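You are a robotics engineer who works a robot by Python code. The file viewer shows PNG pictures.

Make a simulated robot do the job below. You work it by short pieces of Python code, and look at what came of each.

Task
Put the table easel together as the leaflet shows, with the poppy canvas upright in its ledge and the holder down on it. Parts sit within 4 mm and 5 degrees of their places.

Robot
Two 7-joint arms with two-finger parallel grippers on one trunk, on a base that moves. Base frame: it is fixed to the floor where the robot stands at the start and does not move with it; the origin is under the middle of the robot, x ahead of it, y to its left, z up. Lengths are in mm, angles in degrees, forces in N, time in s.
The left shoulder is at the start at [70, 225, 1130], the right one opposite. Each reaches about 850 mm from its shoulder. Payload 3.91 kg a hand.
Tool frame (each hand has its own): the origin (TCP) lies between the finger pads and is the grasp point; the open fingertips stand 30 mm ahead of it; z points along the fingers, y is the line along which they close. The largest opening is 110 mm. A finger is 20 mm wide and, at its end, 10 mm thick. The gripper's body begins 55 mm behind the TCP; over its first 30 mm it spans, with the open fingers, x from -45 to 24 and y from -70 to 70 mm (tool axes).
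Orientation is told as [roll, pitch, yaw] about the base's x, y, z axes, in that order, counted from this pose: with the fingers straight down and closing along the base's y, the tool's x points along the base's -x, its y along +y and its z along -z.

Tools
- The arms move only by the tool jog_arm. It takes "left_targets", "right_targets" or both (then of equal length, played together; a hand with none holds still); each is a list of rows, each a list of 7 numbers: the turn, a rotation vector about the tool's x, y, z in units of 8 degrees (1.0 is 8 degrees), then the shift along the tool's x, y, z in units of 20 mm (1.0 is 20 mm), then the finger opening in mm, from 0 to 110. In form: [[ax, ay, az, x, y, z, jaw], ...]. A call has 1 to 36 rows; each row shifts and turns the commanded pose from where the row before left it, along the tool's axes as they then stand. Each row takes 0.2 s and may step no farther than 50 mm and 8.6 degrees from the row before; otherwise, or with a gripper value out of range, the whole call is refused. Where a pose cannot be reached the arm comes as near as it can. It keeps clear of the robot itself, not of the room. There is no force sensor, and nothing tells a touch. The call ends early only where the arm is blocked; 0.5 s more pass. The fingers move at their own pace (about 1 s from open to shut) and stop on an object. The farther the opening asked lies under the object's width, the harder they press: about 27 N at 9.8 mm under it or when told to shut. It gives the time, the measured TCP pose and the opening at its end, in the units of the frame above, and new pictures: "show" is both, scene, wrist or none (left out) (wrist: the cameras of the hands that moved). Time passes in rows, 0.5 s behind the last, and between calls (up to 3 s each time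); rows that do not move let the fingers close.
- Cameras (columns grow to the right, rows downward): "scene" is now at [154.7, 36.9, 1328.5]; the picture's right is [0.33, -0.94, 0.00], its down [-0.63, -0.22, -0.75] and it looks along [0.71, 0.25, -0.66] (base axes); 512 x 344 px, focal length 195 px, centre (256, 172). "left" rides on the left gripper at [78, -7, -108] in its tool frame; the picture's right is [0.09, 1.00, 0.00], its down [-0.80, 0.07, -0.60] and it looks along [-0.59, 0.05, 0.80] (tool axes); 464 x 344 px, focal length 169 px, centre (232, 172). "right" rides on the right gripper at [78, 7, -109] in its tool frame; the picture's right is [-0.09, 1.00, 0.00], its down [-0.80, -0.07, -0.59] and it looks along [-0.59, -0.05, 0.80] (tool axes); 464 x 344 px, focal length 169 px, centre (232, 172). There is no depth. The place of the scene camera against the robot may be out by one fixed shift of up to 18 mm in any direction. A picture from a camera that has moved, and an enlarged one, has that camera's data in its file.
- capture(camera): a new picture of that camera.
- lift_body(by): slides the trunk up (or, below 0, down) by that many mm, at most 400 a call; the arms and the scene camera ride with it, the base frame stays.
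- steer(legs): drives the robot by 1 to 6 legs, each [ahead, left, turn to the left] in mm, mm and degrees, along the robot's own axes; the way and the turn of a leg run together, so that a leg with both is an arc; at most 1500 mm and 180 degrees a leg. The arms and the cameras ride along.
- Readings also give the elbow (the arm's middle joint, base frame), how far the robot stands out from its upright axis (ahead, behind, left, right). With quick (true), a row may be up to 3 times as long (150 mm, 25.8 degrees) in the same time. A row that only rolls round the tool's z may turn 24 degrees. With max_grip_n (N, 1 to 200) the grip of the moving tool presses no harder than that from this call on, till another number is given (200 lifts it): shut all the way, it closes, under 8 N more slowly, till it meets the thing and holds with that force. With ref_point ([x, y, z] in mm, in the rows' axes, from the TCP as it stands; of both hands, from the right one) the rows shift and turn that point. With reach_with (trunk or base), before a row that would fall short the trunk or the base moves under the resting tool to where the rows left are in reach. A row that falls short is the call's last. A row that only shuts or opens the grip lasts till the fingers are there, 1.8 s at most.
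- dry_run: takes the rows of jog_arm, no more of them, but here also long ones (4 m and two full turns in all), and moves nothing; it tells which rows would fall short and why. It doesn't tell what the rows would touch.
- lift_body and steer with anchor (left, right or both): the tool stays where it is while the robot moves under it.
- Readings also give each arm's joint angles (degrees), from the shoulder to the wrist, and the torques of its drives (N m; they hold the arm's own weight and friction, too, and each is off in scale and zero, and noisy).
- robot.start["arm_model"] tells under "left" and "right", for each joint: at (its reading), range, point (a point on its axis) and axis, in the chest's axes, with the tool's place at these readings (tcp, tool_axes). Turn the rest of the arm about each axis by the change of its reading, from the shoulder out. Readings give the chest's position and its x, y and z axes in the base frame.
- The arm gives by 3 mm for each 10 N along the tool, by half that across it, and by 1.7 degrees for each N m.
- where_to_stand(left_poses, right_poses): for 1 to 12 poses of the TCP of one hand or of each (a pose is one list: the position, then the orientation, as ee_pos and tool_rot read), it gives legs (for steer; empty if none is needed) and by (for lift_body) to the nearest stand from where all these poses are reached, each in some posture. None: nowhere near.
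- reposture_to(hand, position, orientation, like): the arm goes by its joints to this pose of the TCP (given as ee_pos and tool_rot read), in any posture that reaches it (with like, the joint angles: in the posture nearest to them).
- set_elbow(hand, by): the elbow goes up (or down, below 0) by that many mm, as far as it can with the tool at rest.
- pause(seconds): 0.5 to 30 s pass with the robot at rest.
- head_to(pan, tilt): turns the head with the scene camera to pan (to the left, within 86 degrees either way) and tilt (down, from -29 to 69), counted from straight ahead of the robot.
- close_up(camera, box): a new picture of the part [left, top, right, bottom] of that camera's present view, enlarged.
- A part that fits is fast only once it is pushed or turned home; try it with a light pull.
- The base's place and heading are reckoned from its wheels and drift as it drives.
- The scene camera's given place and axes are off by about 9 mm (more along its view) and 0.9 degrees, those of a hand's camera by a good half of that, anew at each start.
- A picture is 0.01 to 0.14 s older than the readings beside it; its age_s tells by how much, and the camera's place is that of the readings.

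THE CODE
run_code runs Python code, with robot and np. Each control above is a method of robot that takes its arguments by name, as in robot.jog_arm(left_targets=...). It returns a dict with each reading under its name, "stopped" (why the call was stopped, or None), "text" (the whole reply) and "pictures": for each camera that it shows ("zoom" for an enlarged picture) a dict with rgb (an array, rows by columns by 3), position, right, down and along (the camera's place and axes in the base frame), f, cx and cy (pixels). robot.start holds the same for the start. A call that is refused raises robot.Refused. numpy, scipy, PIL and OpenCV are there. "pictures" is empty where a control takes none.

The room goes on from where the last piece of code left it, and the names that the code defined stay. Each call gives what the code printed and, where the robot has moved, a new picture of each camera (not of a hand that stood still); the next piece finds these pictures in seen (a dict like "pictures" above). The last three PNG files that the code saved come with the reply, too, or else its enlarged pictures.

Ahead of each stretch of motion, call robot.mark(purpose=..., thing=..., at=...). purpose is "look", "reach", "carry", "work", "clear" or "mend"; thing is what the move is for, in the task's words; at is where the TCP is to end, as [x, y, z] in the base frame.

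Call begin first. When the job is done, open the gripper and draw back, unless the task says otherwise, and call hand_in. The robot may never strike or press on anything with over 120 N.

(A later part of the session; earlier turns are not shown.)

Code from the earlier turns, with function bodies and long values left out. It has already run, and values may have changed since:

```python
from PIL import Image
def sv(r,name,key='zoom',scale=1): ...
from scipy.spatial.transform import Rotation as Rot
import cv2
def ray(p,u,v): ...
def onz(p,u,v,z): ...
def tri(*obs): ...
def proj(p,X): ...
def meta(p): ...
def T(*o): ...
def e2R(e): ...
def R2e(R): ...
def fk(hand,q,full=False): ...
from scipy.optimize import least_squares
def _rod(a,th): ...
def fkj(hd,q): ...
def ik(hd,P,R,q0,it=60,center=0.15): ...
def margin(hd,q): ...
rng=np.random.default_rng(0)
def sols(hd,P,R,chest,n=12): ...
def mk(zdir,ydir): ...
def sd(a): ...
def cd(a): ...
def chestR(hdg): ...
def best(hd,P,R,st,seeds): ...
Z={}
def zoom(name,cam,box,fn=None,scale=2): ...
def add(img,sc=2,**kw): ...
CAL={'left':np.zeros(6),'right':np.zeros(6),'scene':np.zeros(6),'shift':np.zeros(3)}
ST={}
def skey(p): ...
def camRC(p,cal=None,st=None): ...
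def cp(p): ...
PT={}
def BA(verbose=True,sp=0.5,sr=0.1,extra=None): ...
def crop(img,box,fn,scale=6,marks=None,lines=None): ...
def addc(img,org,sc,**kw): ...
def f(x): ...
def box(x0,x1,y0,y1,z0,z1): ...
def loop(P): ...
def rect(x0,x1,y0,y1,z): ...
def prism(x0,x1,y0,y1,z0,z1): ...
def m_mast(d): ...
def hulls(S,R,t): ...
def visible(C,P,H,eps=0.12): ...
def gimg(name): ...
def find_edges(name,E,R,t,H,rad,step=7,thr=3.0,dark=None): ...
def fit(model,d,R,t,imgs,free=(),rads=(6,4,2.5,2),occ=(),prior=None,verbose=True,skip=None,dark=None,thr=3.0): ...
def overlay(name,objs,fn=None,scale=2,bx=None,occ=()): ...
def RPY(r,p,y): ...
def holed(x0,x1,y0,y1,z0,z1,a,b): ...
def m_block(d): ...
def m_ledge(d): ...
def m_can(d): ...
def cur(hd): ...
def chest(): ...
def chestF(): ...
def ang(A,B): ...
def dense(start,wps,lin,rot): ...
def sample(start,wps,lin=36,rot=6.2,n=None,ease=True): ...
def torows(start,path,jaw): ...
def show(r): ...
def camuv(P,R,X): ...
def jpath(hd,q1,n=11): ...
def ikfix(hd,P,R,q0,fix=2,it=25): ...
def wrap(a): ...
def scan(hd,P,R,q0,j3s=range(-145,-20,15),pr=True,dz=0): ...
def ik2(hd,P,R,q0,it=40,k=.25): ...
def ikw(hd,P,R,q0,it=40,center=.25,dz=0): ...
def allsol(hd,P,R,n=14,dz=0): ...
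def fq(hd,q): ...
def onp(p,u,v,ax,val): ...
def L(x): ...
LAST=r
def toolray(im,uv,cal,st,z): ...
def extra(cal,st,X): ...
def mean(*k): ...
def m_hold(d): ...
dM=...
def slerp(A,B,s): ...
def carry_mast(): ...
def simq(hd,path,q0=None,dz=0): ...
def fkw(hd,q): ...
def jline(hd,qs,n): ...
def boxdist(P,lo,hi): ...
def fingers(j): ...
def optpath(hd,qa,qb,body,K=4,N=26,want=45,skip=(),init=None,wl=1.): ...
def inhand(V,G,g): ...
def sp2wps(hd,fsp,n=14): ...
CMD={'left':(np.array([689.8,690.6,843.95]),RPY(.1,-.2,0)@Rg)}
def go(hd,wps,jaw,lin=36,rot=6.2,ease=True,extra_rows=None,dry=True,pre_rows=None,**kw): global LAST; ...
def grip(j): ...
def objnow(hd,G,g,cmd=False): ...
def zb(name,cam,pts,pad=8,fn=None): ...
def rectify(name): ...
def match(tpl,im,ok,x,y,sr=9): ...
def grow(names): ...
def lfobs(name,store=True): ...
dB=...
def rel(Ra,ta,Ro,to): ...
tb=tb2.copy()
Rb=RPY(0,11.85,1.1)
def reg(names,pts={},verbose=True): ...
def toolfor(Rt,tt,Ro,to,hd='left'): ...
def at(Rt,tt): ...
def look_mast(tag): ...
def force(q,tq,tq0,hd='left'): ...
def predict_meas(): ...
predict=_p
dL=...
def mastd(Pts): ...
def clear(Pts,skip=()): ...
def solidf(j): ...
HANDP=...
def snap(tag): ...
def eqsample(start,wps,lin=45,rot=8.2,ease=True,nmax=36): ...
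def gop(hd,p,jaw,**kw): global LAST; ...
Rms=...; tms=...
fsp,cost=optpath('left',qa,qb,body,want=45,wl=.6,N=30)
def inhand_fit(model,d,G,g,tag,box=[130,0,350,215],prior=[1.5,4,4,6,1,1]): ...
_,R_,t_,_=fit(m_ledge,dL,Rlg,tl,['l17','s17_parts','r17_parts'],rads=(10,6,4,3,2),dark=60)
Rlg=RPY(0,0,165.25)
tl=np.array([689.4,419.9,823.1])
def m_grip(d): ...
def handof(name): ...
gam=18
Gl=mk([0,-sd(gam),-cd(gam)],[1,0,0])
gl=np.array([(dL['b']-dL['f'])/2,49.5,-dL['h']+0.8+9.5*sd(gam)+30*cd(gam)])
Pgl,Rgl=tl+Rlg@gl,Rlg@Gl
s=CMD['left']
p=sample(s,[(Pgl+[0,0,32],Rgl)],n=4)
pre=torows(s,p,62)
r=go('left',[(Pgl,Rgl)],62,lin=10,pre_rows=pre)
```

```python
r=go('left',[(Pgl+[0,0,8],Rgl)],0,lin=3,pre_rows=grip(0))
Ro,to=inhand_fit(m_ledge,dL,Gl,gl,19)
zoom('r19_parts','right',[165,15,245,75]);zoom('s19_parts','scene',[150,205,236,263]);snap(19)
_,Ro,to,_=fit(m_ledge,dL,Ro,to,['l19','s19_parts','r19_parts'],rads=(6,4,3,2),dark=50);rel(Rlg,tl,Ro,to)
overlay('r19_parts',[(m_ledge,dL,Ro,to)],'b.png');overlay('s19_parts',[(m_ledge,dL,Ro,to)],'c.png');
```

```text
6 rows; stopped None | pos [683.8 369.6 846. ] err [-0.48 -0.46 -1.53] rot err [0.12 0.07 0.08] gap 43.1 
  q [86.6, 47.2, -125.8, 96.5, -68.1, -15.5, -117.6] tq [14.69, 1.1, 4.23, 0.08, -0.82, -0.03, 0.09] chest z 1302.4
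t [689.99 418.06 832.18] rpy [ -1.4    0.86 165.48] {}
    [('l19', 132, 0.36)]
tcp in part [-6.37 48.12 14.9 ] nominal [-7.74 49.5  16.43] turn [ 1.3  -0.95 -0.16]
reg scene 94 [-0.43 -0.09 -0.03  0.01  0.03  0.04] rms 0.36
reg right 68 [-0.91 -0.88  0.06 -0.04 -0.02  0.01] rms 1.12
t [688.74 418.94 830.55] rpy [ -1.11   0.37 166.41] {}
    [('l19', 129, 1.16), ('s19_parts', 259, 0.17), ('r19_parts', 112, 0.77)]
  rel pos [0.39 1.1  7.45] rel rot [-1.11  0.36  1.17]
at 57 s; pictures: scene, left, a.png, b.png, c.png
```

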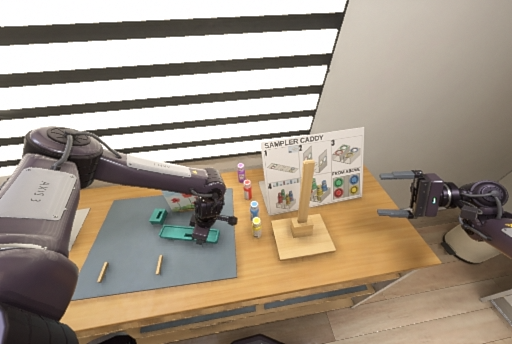

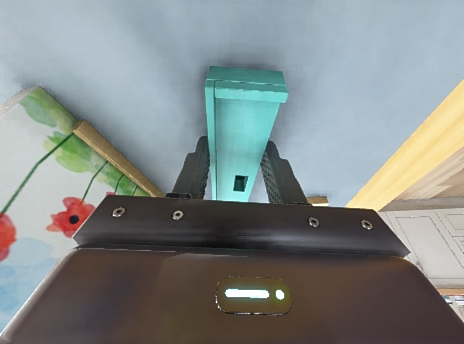

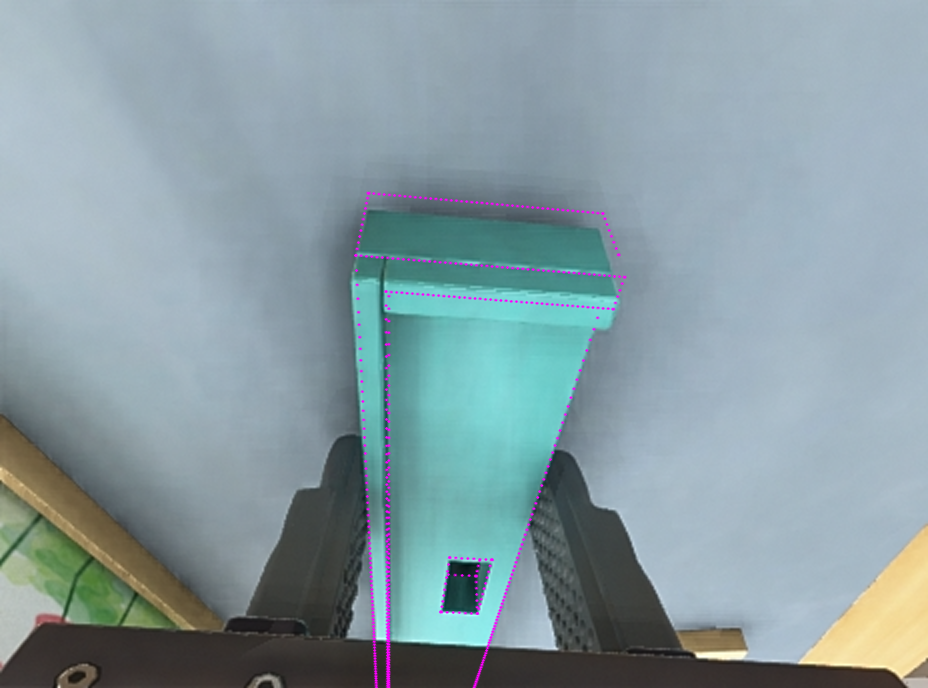

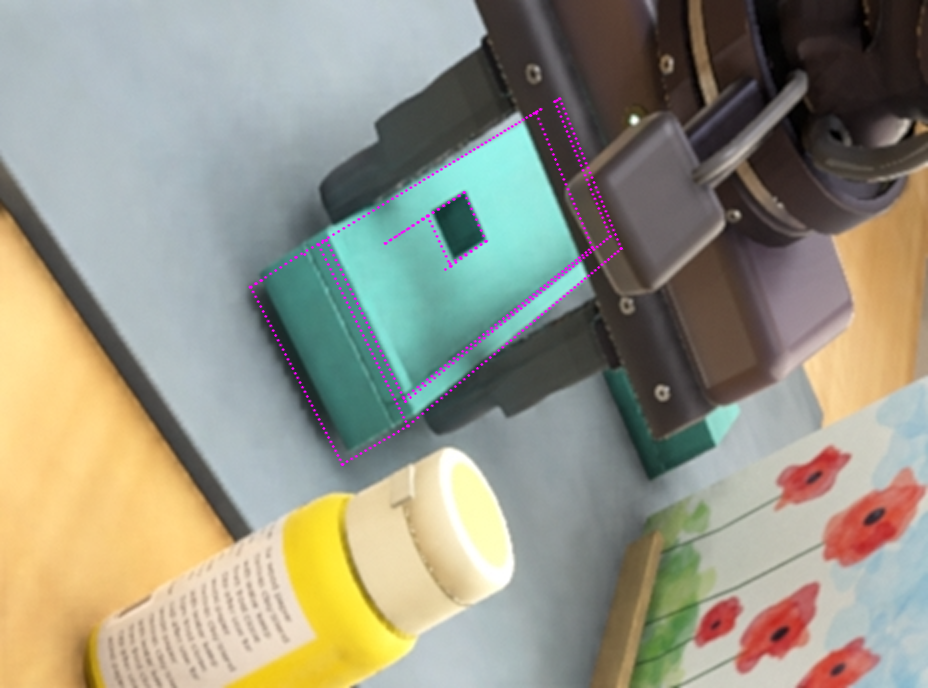

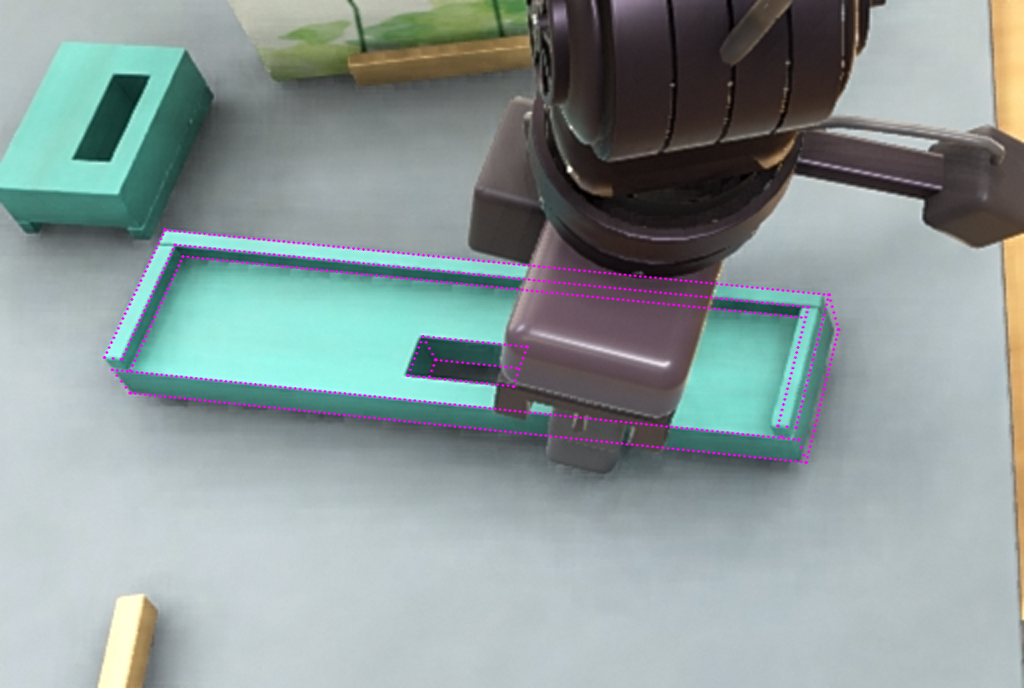

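```python
_ml=m_ledge
def m_ledge(d):
    E,S=_ml(d);w=d['w']/2
    return E+[(np.array([-d['f'],s*w,0.]),np.array([d['b'],s*w,0.])) for s in(-1,1)],S
def score(model,d,R,t,imgs,occ=(),dark=None):
    E,S=model(d);H=hulls(S,R,t)+list(occ);Ee=np.array(E);sc=0
    for i in imgs:
        m=find_edges(i,E,R,t,H,2,dark=dark)
        if len(m)==0:continue
        j=m[:,0].astype(int);P=(Ee[j,0]+(Ee[j,1]-Ee[j,0])*m[:,1:2])@R.T+t;e=((proj(cp(i),P)-m[:,2:4])*m[:,4:6]).sum(1);sc+=np.exp(-e**2/(2*.6**2)).sum()
    return sc
def mfit(model,d,R,t,imgs,n=10,sp=(1,1.5,2),sr=(1.5,.7,.7),piv=None,**kw):
    best=None;piv=np.zeros(3) if piv is None else piv
    for k in range(n):
        R1=R@Rot.from_rotvec(np.radians(rng.normal(size=3)*sr*(k>0))).as_matrix();t1=t+R@piv-R1@piv+R@(rng.normal(size=3)*sp*(k>0))
        _,R1,t1,_=fit(model,d,R1,t1,imgs,verbose=False,**{'rads':(6,4,2.5,2),**kw});s=score(model,d,R1,t1,imgs,kw.get('occ',()),kw.get('dark'))
        if best is None or s>best[0]:best=(s,R1,t1)
    _,R1,t1,_=fit(model,d,best[1],best[2],imgs,**{**kw,'rads':(2,)});print('   score',round(best[0]));return R1,t1
def handocc(j):
    P,R=cur('left');return hulls([box(-25,25,-64,64,-125,-57),box(-45,-24,-28,28,-130,-68),box(-12,12,j/2+.7,j/2+18,-57,30),box(-12,12,-j/2-18,-j/2-.7,-57,30),box(-48,48,-48,48,-260,-120)],R,P)
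Ro,to=objnow('left',Gl,gl)
Ro,to=mfit(m_ledge,dL,Ro,to,['l19','s19_parts','r19_parts'],piv=gl,occ=handocc(43));rel(Rlg,tl,Ro,to)
overlay('l19',[(m_ledge,dL,Ro,to)],'a.png',occ=handocc(43));overlay('r19_parts',[(m_ledge,dL,Ro,to)],'b.png',occ=handocc(43));
```

```text
t [688.97 420.41 830.89] rpy [  0.39   0.47 165.82] {}
    [('l19', 127, 0.88), ('s19_parts', 210, 0.15), ('r19_parts', 133, 0.46)]
   score 333
  rel pos [ 0.54 -0.39  7.79] rel rot [0.39 0.47 0.56]
at 57 s; pictures: a.png, b.png
```

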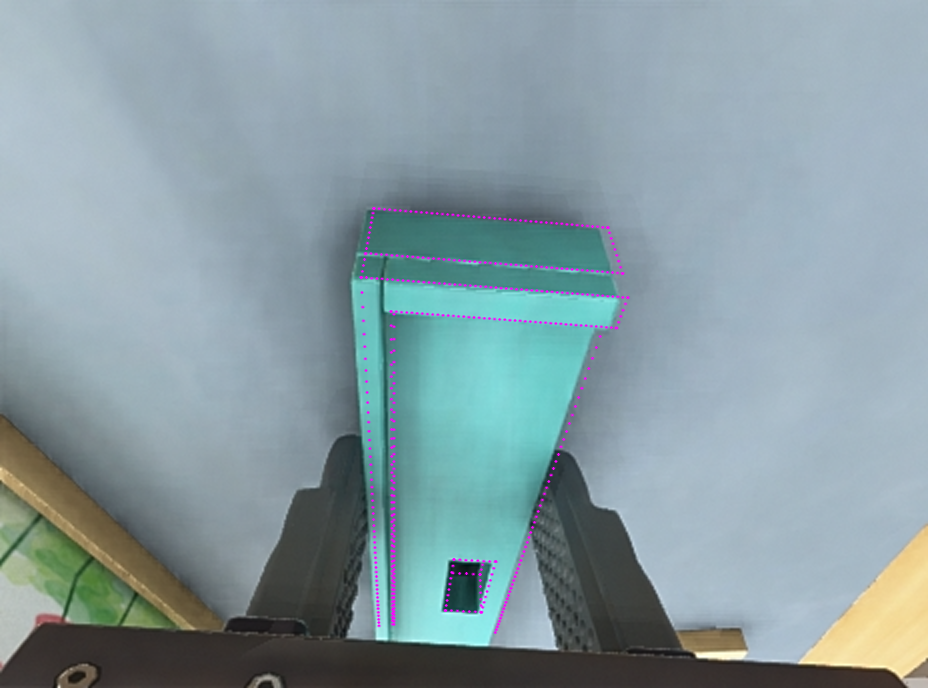

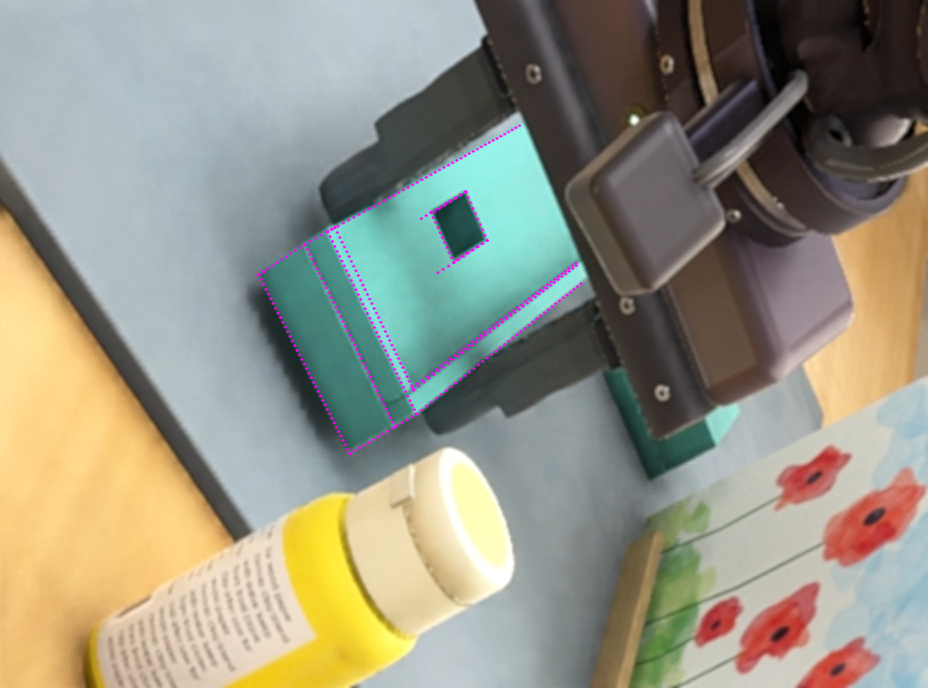

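```python
robot.mark(purpose='carry',thing='ledge',at=L(tb+Rb@(gl+[0,0,16])))
r=go('left',[(Pgl+[0,0,45],Rgl)],0,lin=10)
zoom('l20','left',[130,0,350,215])
a_=Z['l19']['rgb'].astype(float);b_=Z['l20']['rgb'].astype(float)
Image.fromarray(np.hstack([Z['l19']['rgb'],Z['l20']['rgb']])[80:,:]).resize((1856,528),Image.BICUBIC).save('a.png')
def shift(n1,n2,bx):
    g=[cv2.cvtColor(np.ascontiguousarray(Z[n]['rgb']),cv2.COLOR_RGB2GRAY).astype(np.float32) for n in(n1,n2)];x0,y0,x1,y1=bx;sr=8
    c=cv2.matchTemplate(g[1][y0-sr:y1+sr,x0-sr:x1+sr],g[0][y0:y1,x0:x1],cv2.TM_CCOEFF_NORMED);j,i=np.unravel_index(c.argmax(),c.shape);j=np.clip(j,1,2*sr-1);i=np.clip(i,1,2*sr-1)
    return np.round([i-sr+(c[j,i-1]-c[j,i+1])/(2*(c[j,i-1]-2*c[j,i]+c[j,i+1])),j-sr+(c[j-1,i]-c[j+1,i])/(2*(c[j-1,i]-2*c[j,i]+c[j+1,i])),c[j,i]],2)
print(shift('l19','l20',(212,272,252,312)),shift('l19','l20',(182,112,230,165)))
if LAST['left_finger_gap']>40:
    ledP=inhand(np.array([[x,y,z] for x in(-29.5,14) for y in np.linspace(-107,107,9) for z in(-16,7.5)]),Gl,gl)
    body=np.vstack([HANDP,solidf(44),ledP])
    Rtop=Rms@Gl;Ptop=tms+Rms@(gl+[0,0,300+16+30])
    qa,_,_=ikw('left',*CMD['left'],LAST['left_joint angles'],center=0.0);qb,_,_=ikw('left',Ptop,Rtop,[118,31,-114,84,-56,39,93]);print(fq('left',qa),fq('left',qb))
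    fsp,cost=optpath('left',qa,qb,body,want=45,wl=.6,N=30,init=np.array([fsp(s) for s in(.2,.4,.6,.8)]));W=sp2wps('left',fsp,16)
    for s,(P,R) in zip(np.linspace(0,1,17),W):print(np.round(P),fq('left',fsp(s)),round(clear(P+body@R.T).min()),'ledge rpy',np.round(Rot.from_matrix(R@Gl.T).as_euler('xyz',degrees=True)))
    down=[(tms+Rms@(gl+[0,0,z]),Rtop) for z in(300,240,180,120,66)]
    print(robot.dry_run(left_targets=torows(CMD['left'],W[1:]+down,0))['text'])
```

```text
6 rows; stopped None | pos [684.5 368.9 883.2] err [ 0.22 -1.16 -1.33] rot err [0.12 0.07 0.18] gap 43.1 
  q [91.0, 50.0, -124.3, 101.0, -73.0, -14.2, -116.5] tq [14.86, 0.66, 4.44, -0.34, -0.76, 0.01, 0.02] chest z 1302.4
[-0.08  0.29  0.88] [-0.05 -0.02  0.96]
[91, 50, -124, 101, -73, -14, -117](11) [122, 22, -122, 76, -59, 48, 91](25)
[684. 370. 885.] [91, 50, -124, 101, -73, -14, -117](11) 18 ledge rpy [  0.   0. 165.]
[689. 357. 908.] [96, 51, -126, 101, -72, -6, -107](12) 48 ledge rpy [  4.   0. 178.]
[692. 343. 933.] [102, 51, -128, 101, -71, 2, -96](13) 47 ledge rpy [   8.   -1. -169.]
[695. 327. 958.] [106, 52, -129, 101, -70, 9, -84](14) 45 ledge rpy [  11.   -3. -156.]
[698. 308. 982.] [110, 51, -129, 101, -69, 15, -72](15) 63 ledge rpy [  12.   -6. -144.]
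[ 701.  287. 1005.] [113, 50, -129, 99, -68, 21, -59](16) 70 ledge rpy [  12.   -8. -131.]
[ 705.  266. 1029.] [115, 48, -128, 98, -67, 26, -46](17) 81 ledge rpy [  11.  -10. -119.]
[ 709.  245. 1052.] [117, 46, -128, 96, -66, 31, -33](18) 94 ledge rpy [   8.  -12. -106.]
[ 712.  224. 1076.] [119, 44, -127, 94, -65, 35, -19](19) 95 ledge rpy [  5. -12. -94.]
[ 716.  204. 1101.] [121, 42, -127, 93, -64, 39, -6](20) 99 ledge rpy [  2. -11. -81.]
[ 721.  184. 1127.] [123, 40, -126, 91, -63, 42, 8](21) 104 ledge rpy [ -0. -10. -69.]
[ 726.  164. 1153.] [124, 39, -125, 88, -62, 44, 22](22) 78 ledge rpy [ -3.  -8. -56.]
[ 730.  145. 1175.] [125, 37, -124, 86, -61, 46, 36](23) 52 ledge rpy [ -5.  -5. -44.]
[ 732.  125. 1189.] [126, 34, -123, 84, -60, 47, 50](24) 48 ledge rpy [ -6.  -1. -33.]
[ 731.  105. 1194.] [125, 31, -122, 81, -59, 48, 64](25) 48 ledge rpy [ -6.   3. -22.]
[ 727.   84. 1190.] [124, 27, -122, 79, -59, 48, 77](25) 42 ledge rpy [ -4.   8. -11.]
[ 721.   62. 1182.] [122, 22, -122, 76, -59, 48, 91](25) 32 ledge rpy [-0. 13.  1.]
every row is in reach
at 58 s; pictures: scene, left, a.png
```

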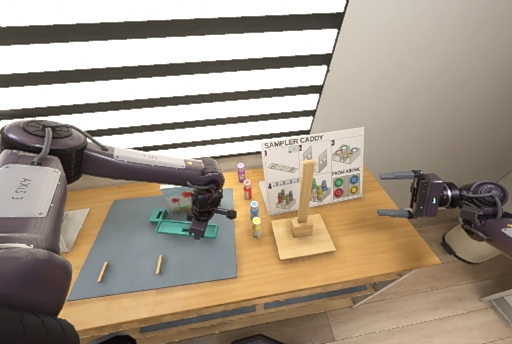

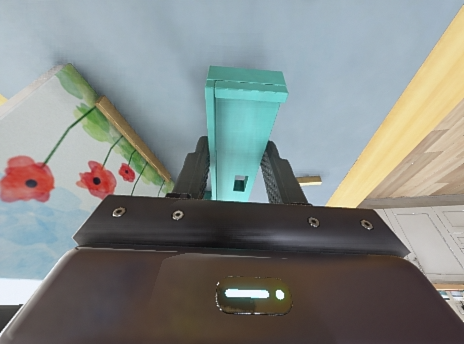

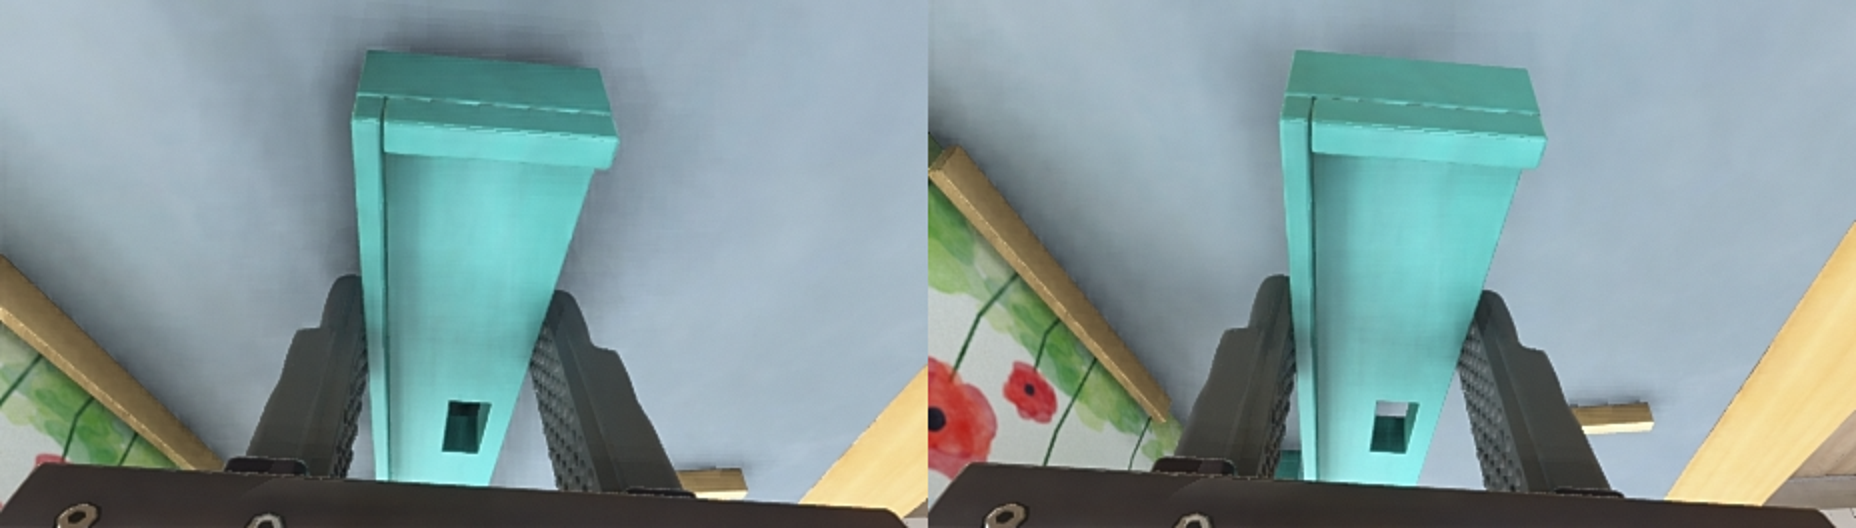

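```python
Wl=W[1:-1]+[(tms+Rms@(gl+[0,2,300+16+26]),Rtop),(tms+Rms@(gl+[0,0,300+16+12]),Rtop)]
p=eqsample(CMD['left'],Wl,lin=18,rot=6.8);print(len(p))
if len(p)>36:p=eqsample(CMD['left'],Wl,lin=22,rot=7.2);print(len(p))
r=gop('left',p,0)
Ro,to=objnow('left',Gl,gl,cmd=True)
def look_top(tag,pts):
    snap(tag);zb(f's{tag}_o','scene',pts);zb(f'r{tag}_o','right',pts);zoom(f'l{tag}','left',[130,0,350,215])
top=tms+Rms[:,2]*300
look_top(21,[to+Ro@[x,y,0] for x in(-30,14) for y in(-107,107)]+[top-Rms[:,2]*40]);zb('r21_top','right',[top,to],pad=25);zb('s21_top','scene',[top,to],pad=20)
O=[(m_ledge,dL,Ro,to),(m_mast,dM,Rms,tms)]
overlay('s21_o',O,'a.png');overlay('r21_o',O,'b.png');overlay('l21',O,'c.png');
```

```text
33
33 rows; stopped None | pos [ 717.8   61.  1164.9] err [ 1.09 -1.26  0.02] rot err [ 0.21 -0.23 -0.09] gap 43.1 
  q [115.9, 24.6, -111.6, 75.4, -67.9, 40.4, 86.0] tq [19.84, 0.96, 5.72, -4.91, 0.69, 0.25, 0.11] chest z 1299.6
reg scene 69 [-0.25 -0.11 -0.14  0.    0.02  0.04] rms 0.24
reg right 68 [-0.51 -1.04  0.11 -0.01 -0.03  0.01] rms 1.13
at 66 s; pictures: scene, left, a.png, b.png, c.png
```

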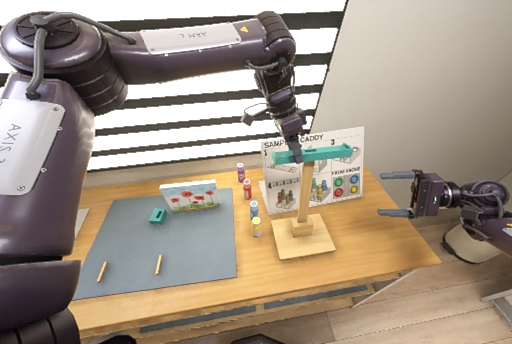

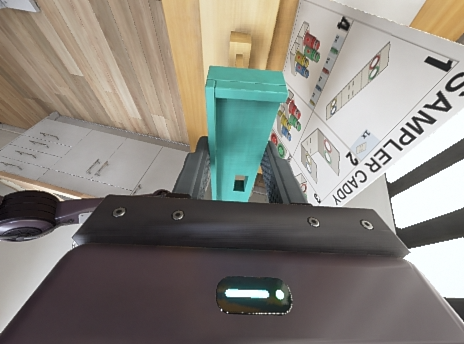

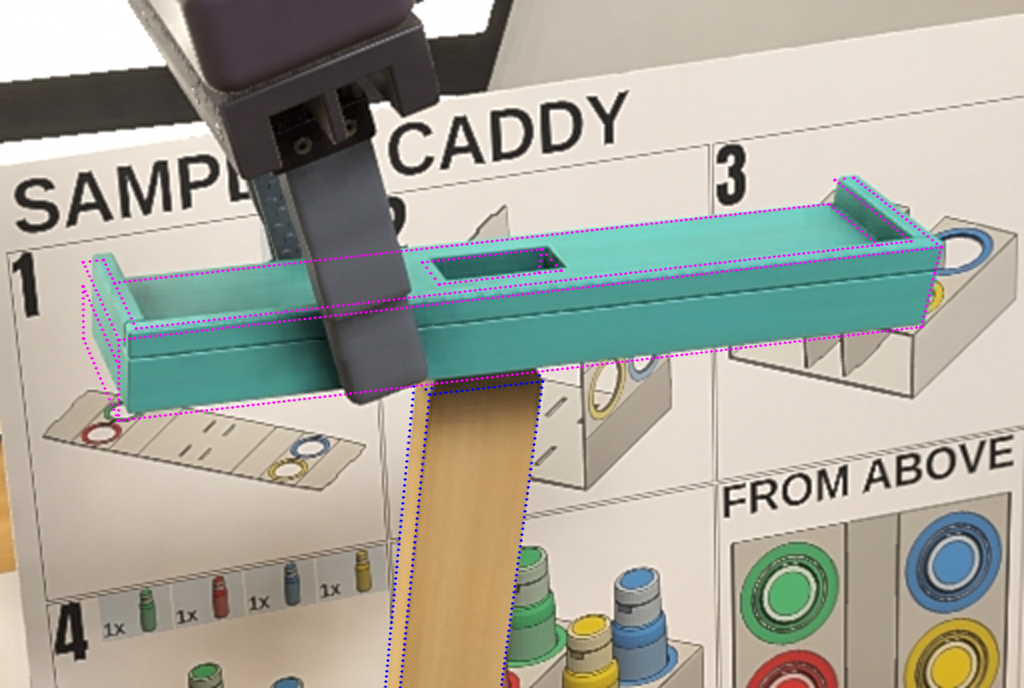

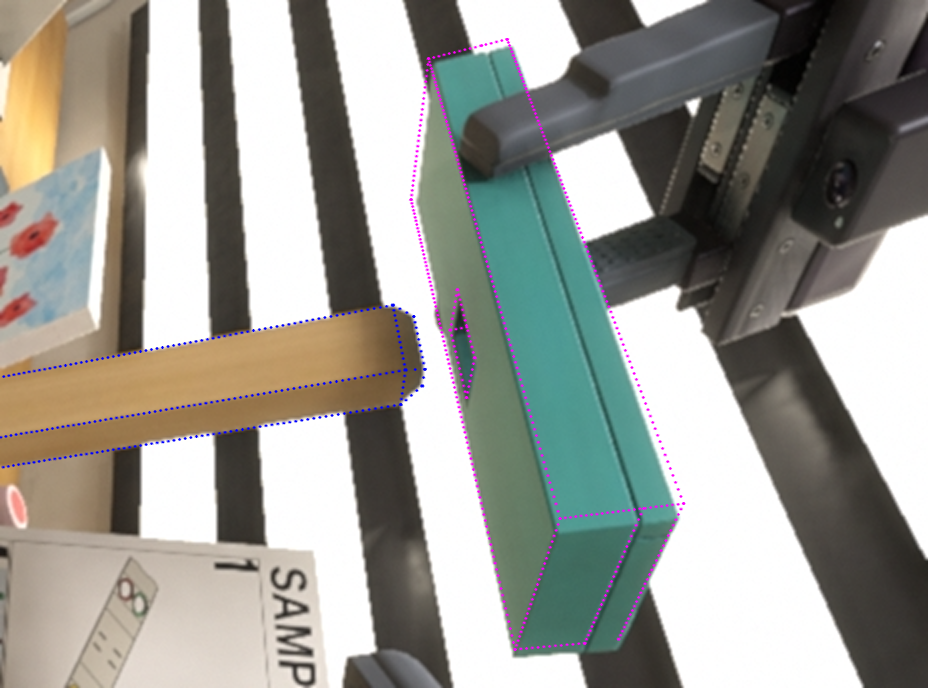

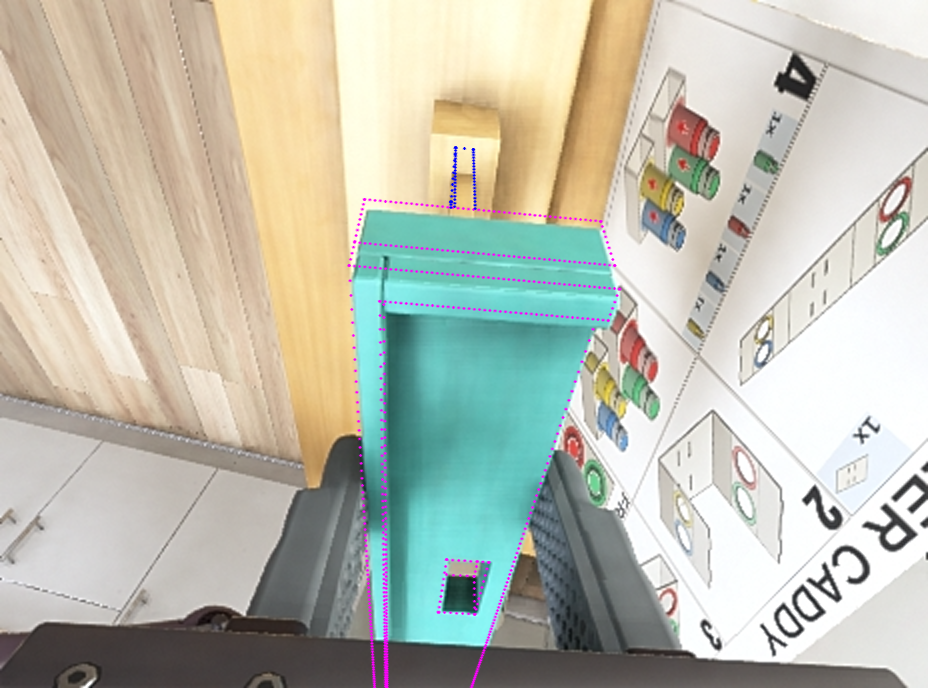

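```python
def reg(names,verbose=True):
    obs=[(n,PT[k],uv) for n in names for k,uv in lfobs(n,False).items() if k in PT]
    for key in {skey(Z[n]) for n,_,_ in obs}:
        ob=[o for o in obs if skey(Z[o[0]])==key]
        if len(ob)<6:continue
        def f(x):
            out=[]
            for n in sorted({o[0] for o in ob}):
                p=Z[n];R,C=camRC(p,CAL,{key:x});X=np.array([o[1] for o in ob if o[0]==n]);uv=np.array([o[2] for o in ob if o[0]==n]);Y=(X-C)@R
                out.append((np.c_[p['cx']+p['f']*Y[:,0]/Y[:,2],p['cy']+p['f']*Y[:,1]/Y[:,2]]-uv).ravel()/.3)
            return np.r_[np.concatenate(out),x/[.8,.8,.8,.12,.12,.12]]
        s=least_squares(f,np.zeros(6),loss='soft_l1',f_scale=1.5);s=least_squares(f,s.x,loss='cauchy',f_scale=2.5);ST[key]=s.x
        if verbose:print('reg',key[0],len(ob),s.x,'med',round(float(np.median(np.abs(s.fun[:-6]))*.3),2))
zoom('l21_lf','left',[270,0,464,205]);reg(['s21_lf','s21_o','r21_lf','l21_lf','l21'])
oc=handocc(43)
_,Rm_,tm_,_=fit(m_mast,dM,Rms,tms,['s21_o','s21_lf','s21_top','r21_o','r21_top'],rads=(3,2),occ=oc+hulls(m_ledge(dL)[1],Ro,to)+hulls(m_block(dB)[1],Rb,tb),prior=[.5,.5,.5,2,2,1]);rel(Rms,tms,Rm_,tm_)
Ro,to=mfit(m_ledge,dL,Ro,to,['l21','s21_o','s21_top','r21_o','r21_top'],piv=gl,occ=oc,n=6)
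print('slot bottom vs mast top');rel(Rm_,tm_+Rm_[:,2]*300,Ro,to-Ro[:,2]*15.8)
O=[(m_ledge,dL,Ro,to),(m_mast,dM,Rm_,tm_)]
overlay('s21_top',O,'a.png',occ=oc);overlay('r21_top',O,'b.png',occ=oc);overlay('l21',O,'c.png',occ=oc);
```

```text
reg scene 122 [-0.22 -0.39 -0.09 -0.02  0.01  0.03] med 0.06
reg left 127 [0.15 1.47 0.32 0.   0.   0.15] med 0.07
reg right 68 [-0.54 -0.88  0.18  0.01 -0.03 -0.  ] med 0.05
t [649.67  11.   827.11] rpy [-0.24 12.58  0.37] {}
    [('s21_o', 58, 0.24), ('s21_lf', 78, 0.26), ('s21_top', 49, 0.27), ('r21_o', 80, 0.51), ('r21_top', 63, 0.27)]
  rel pos [ 0.1  -0.1  -0.08] rel rot [-0.03 -0.04 -0.29]
t [ 722.6    10.47 1147.4 ] rpy [ 0.51 12.81  1.08] {}
    [('l21', 171, 0.39), ('s21_o', 243, 0.28), ('s21_top', 269, 0.3), ('r21_o', 159, 0.66), ('r21_top', 179, 0.52)]
   score 727
slot bottom vs mast top
  rel pos [ 1.34 -2.22 12.68] rel rot [0.59 0.23 0.69]
at 66 s; pictures: a.png, b.png, c.png
```

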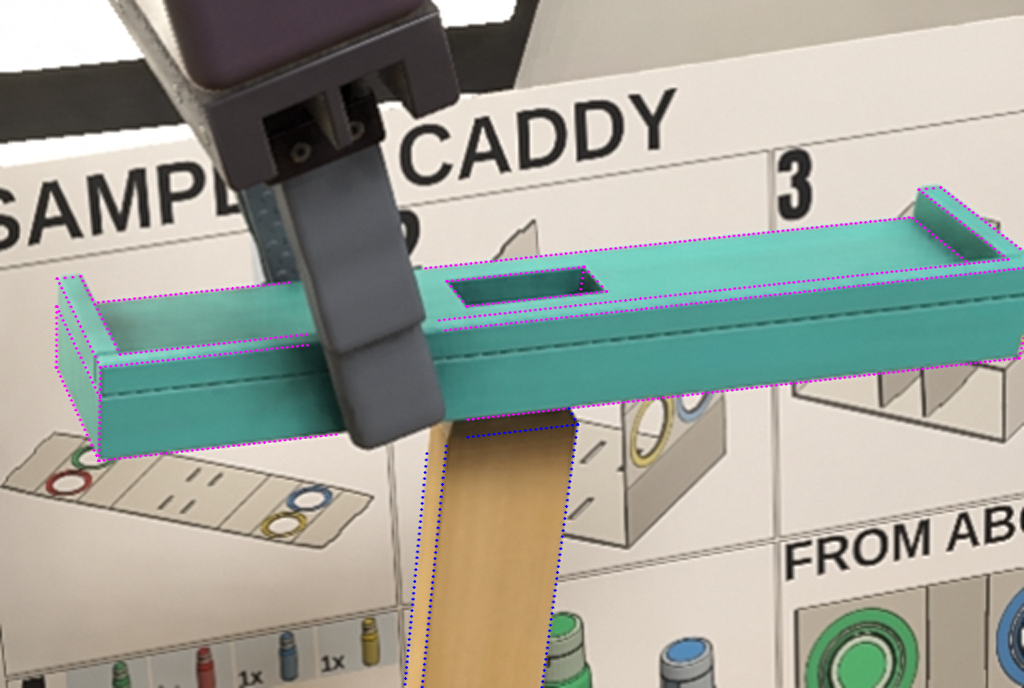

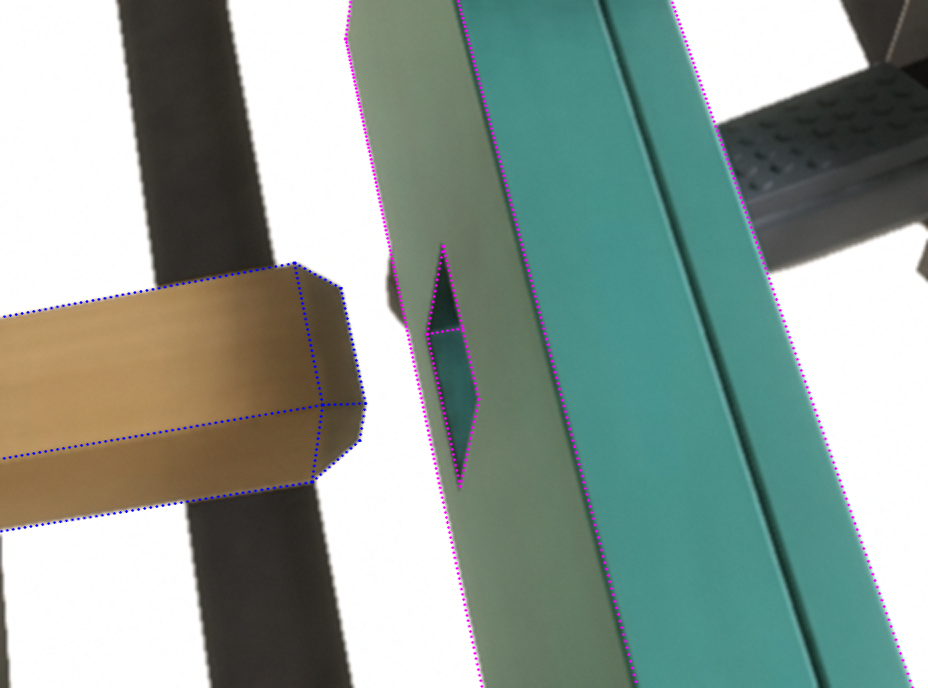

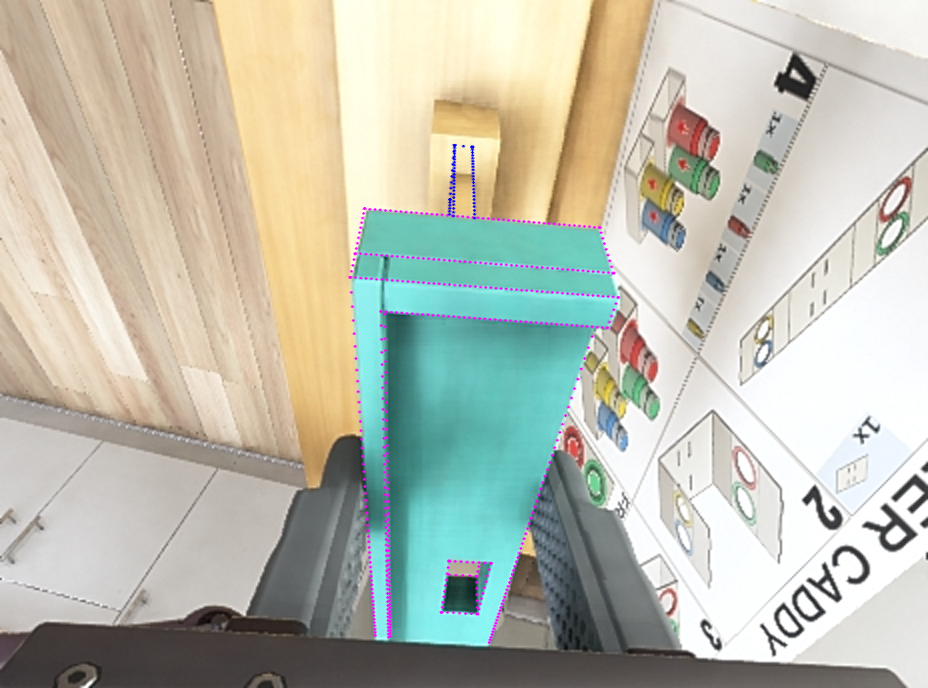

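```python
Rms=RPY(0,0,.8)@RPY(0,12.6,0);Rms=mk(Rm_[:,2],Rms[:,1]);tms=tm_.copy()
HOLD=(Ro,to,CMD['left'])
def onmast(z,dx=-.4,dy=0,R=None):return at(Rms if R is None else R,tms+Rms@[dx,dy,z])
robot.mark(purpose='work',thing='ledge onto the mast',at=L(onmast(66)[0]))
r=go('left',[onmast(300+15.8+4),onmast(300+15.8-12),onmast(300+15.8-35)],0,lin=5,rot=1)
def look_led(tag,model=None,d=None,n=4,j=43,piv=None,box=[130,0,350,215],ext=107):
    model=model or m_ledge;d=d or dL
    Ro,to=predict();pts=[to+Ro@[x,y,0] for x in(-30,14) for y in(-ext,ext)]
    zoom(f's{tag}_lf','scene',[255,120,375,215]);zoom(f'r{tag}_lf','right',[160,105,310,215]);zb(f's{tag}_o','scene',pts);zb(f'r{tag}_o','right',pts,pad=14);zoom(f'l{tag}','left',box)
    zb(f'r{tag}_m','right',[tb-[0,0,60],tb+Rb[:,2]*260]);zoom(f'l{tag}_lf','left',[232,0,464,205])
    reg([f's{tag}_lf',f'r{tag}_lf',f'l{tag}',f'l{tag}_lf']);oc=handocc(j);om=hulls(m_mast(dM)[1],Rms,tms)
    R1,t1=mfit(model,d,Ro,to,[f'l{tag}',f's{tag}_o',f'r{tag}_o'],piv=gl if piv is None else piv,occ=oc+om,n=n)
    _,Rm_,tm_,_=fit(m_mast,dM,Rms,tms,[f's{tag}_lf',f'r{tag}_m',f'r{tag}_o'],rads=(6,4,3,2),occ=oc+hulls(model(d)[1],R1,t1)+hulls(m_block(dB)[1],Rb,tb),prior=[1,1,1,2,2,.5])
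    print('mast moved');rel(Rms,tms,Rm_,tm_);print('part vs expected');rel(Ro,to,R1,t1);print('part vs mast');rel(Rm_,tm_,R1,t1)
    O=[(model,d,R1,t1),(m_mast,dM,Rm_,tm_)];overlay(f's{tag}_o',O,'a.png',occ=oc);overlay(f'r{tag}_o',O,'b.png',occ=oc)
    return R1,t1,Rm_,tm_
o=look_led(22);print(shift('l21','l22',(182,112,230,165)))
```

```text
12 rows; stopped None | pos [ 705.7   64.3 1117.8] err [ 1.11 -0.26 -0.33] rot err [0.23 0.15 0.09] gap 43.1 
  q [110.5, 27.9, -110.0, 81.2, -63.8, 33.7, 88.5] tq [19.28, 0.85, 5.69, -4.19, 0.76, 0.38, 0.03] chest z 1299.6
reg left 110 [ 0.13  0.44  0.   -0.02 -0.03  0.09] med 0.09
reg right 68 [-0.61 -1.1   0.11 -0.01 -0.02  0.01] med 0.07
reg scene 67 [-0.42 -0.31  0.   -0.    0.03  0.04] med 0.05
t [ 709.82   12.61 1100.43] rpy [-0.1  12.72  0.96] {}
    [('l22', 156, 0.33), ('s22_o', 246, 0.33), ('r22_o', 124, 0.44)]
   score 389
t [649.67  11.16 826.95] rpy [-0.08 12.49  0.91] {}
    [('s22_lf', 81, 0.35), ('r22_m', 135, 0.31), ('r22_o', 89, 0.31)]
mast moved
  rel pos [ 0.04  0.16 -0.16] rel rot [ 0.05 -0.1   0.11]
part vs expected
  rel pos [-0.43  0.06 -0.93] rel rot [0.01 0.14 0.15]
part vs mast
  rel pos [ -0.39   0.12 280.03] rel rot [-0.04  0.24  0.04]
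[-0.03  0.07  0.99]
at 69 s; pictures: scene, left, a.png, b.png
```

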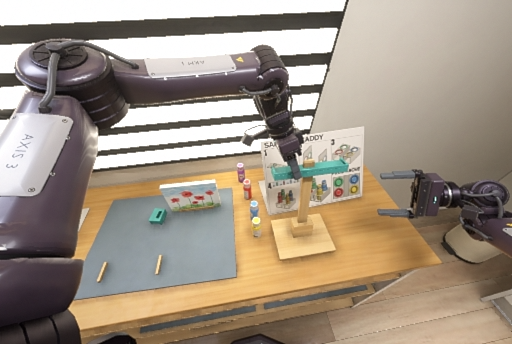

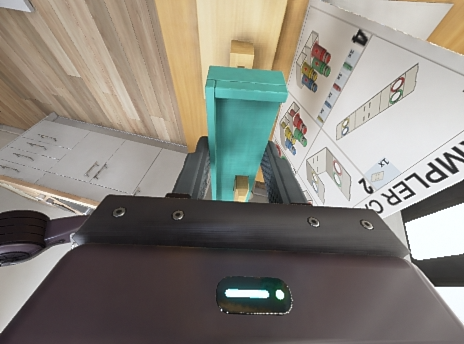

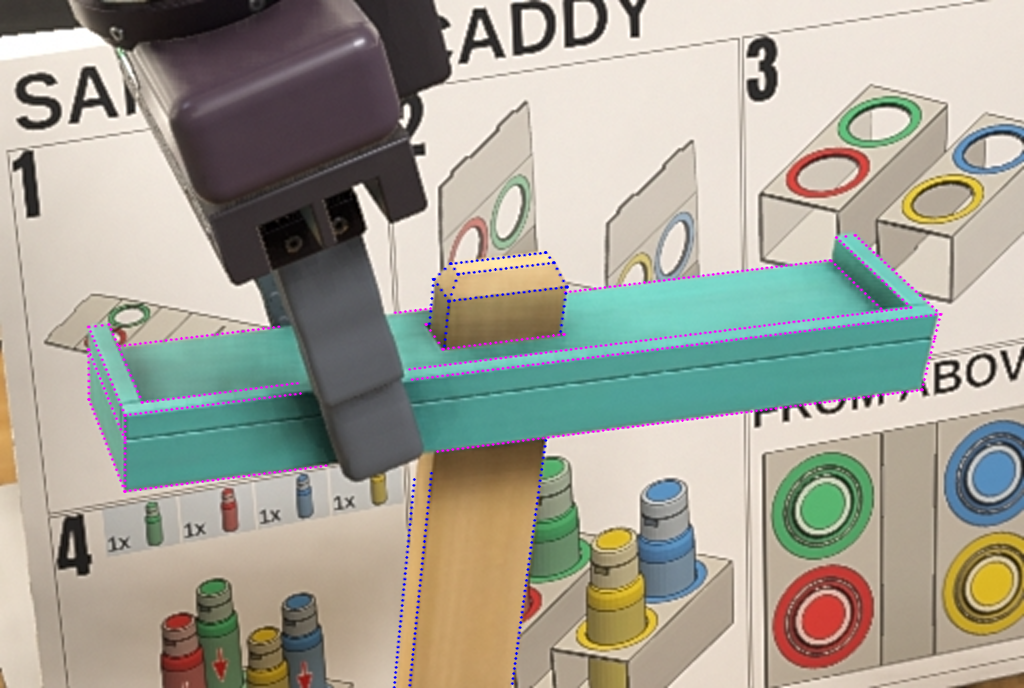

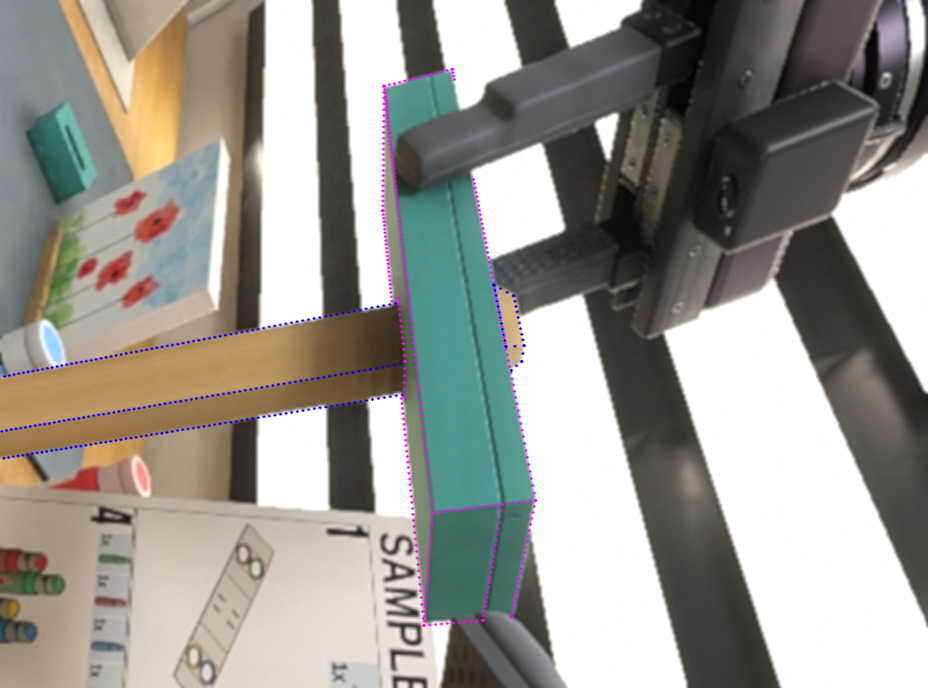

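```python
HOLD=(o[0],o[1],CMD['left'])
Rbot=mk(RPY(0,0,1)@RPY(0,12.2,0)@[0,0,1.],RPY(0,0,1)[:,1])
r=go('left',[onmast(230,-.3),onmast(160,-.2),onmast(95,0,R=Rbot)],0,lin=12,rot=1)
o=look_led(23);print(shift('l21','l23',(182,112,230,165)));rel(Rb,tb,o[0],o[1])
```

```text
18 rows; stopped None | pos [665.   63.9 937.6] err [0.04 0.46 0.03] rot err [ 0.15  0.29 -0.01] gap 42.8 
  q [91.8, 27.1, -114.9, 83.8, -48.0, 17.1, 89.1] tq [18.59, 1.28, 5.5, -0.67, 0.69, 0.37, 0.0] chest z 1299.8
reg scene 68 [-0.28 -0.09 -0.34  0.01  0.02  0.03] med 0.06
reg right 68 [-0.51 -0.83  0.13  0.02 -0.03  0.  ] med 0.06
reg left 19 [ 0.27  0.86 -0.3  -0.02 -0.05  0.08] med 0.07
t [669.77  11.98 920.56] rpy [-0.11 12.28  0.92] {}
    [('l23', 159, 0.54), ('s23_o', 236, 0.25), ('r23_o', 130, 0.3)]
   score 388
t [649.41  10.8  827.25] rpy [-0.21 12.46  1.84] {}
    [('s23_lf', 93, 0.17), ('r23_m', 137, 0.31), ('r23_o', 96, 0.37)]
mast moved
  rel pos [-0.29 -0.2   0.08] rel rot [-0.29 -0.12  1.02]
part vs expected
  rel pos [-0.72  0.46  0.6 ] rel rot [-0.1   0.08 -0.08]
part vs mast
  rel pos [-0.23  0.18 95.51] rel rot [ 0.29 -0.19 -0.9 ]
[-0.17 -0.07  0.94]
  rel pos [ 0.14  0.74 45.69] rel rot [-0.08  0.43 -0.18]
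at 73 s; pictures: scene, left, a.png, b.png
```

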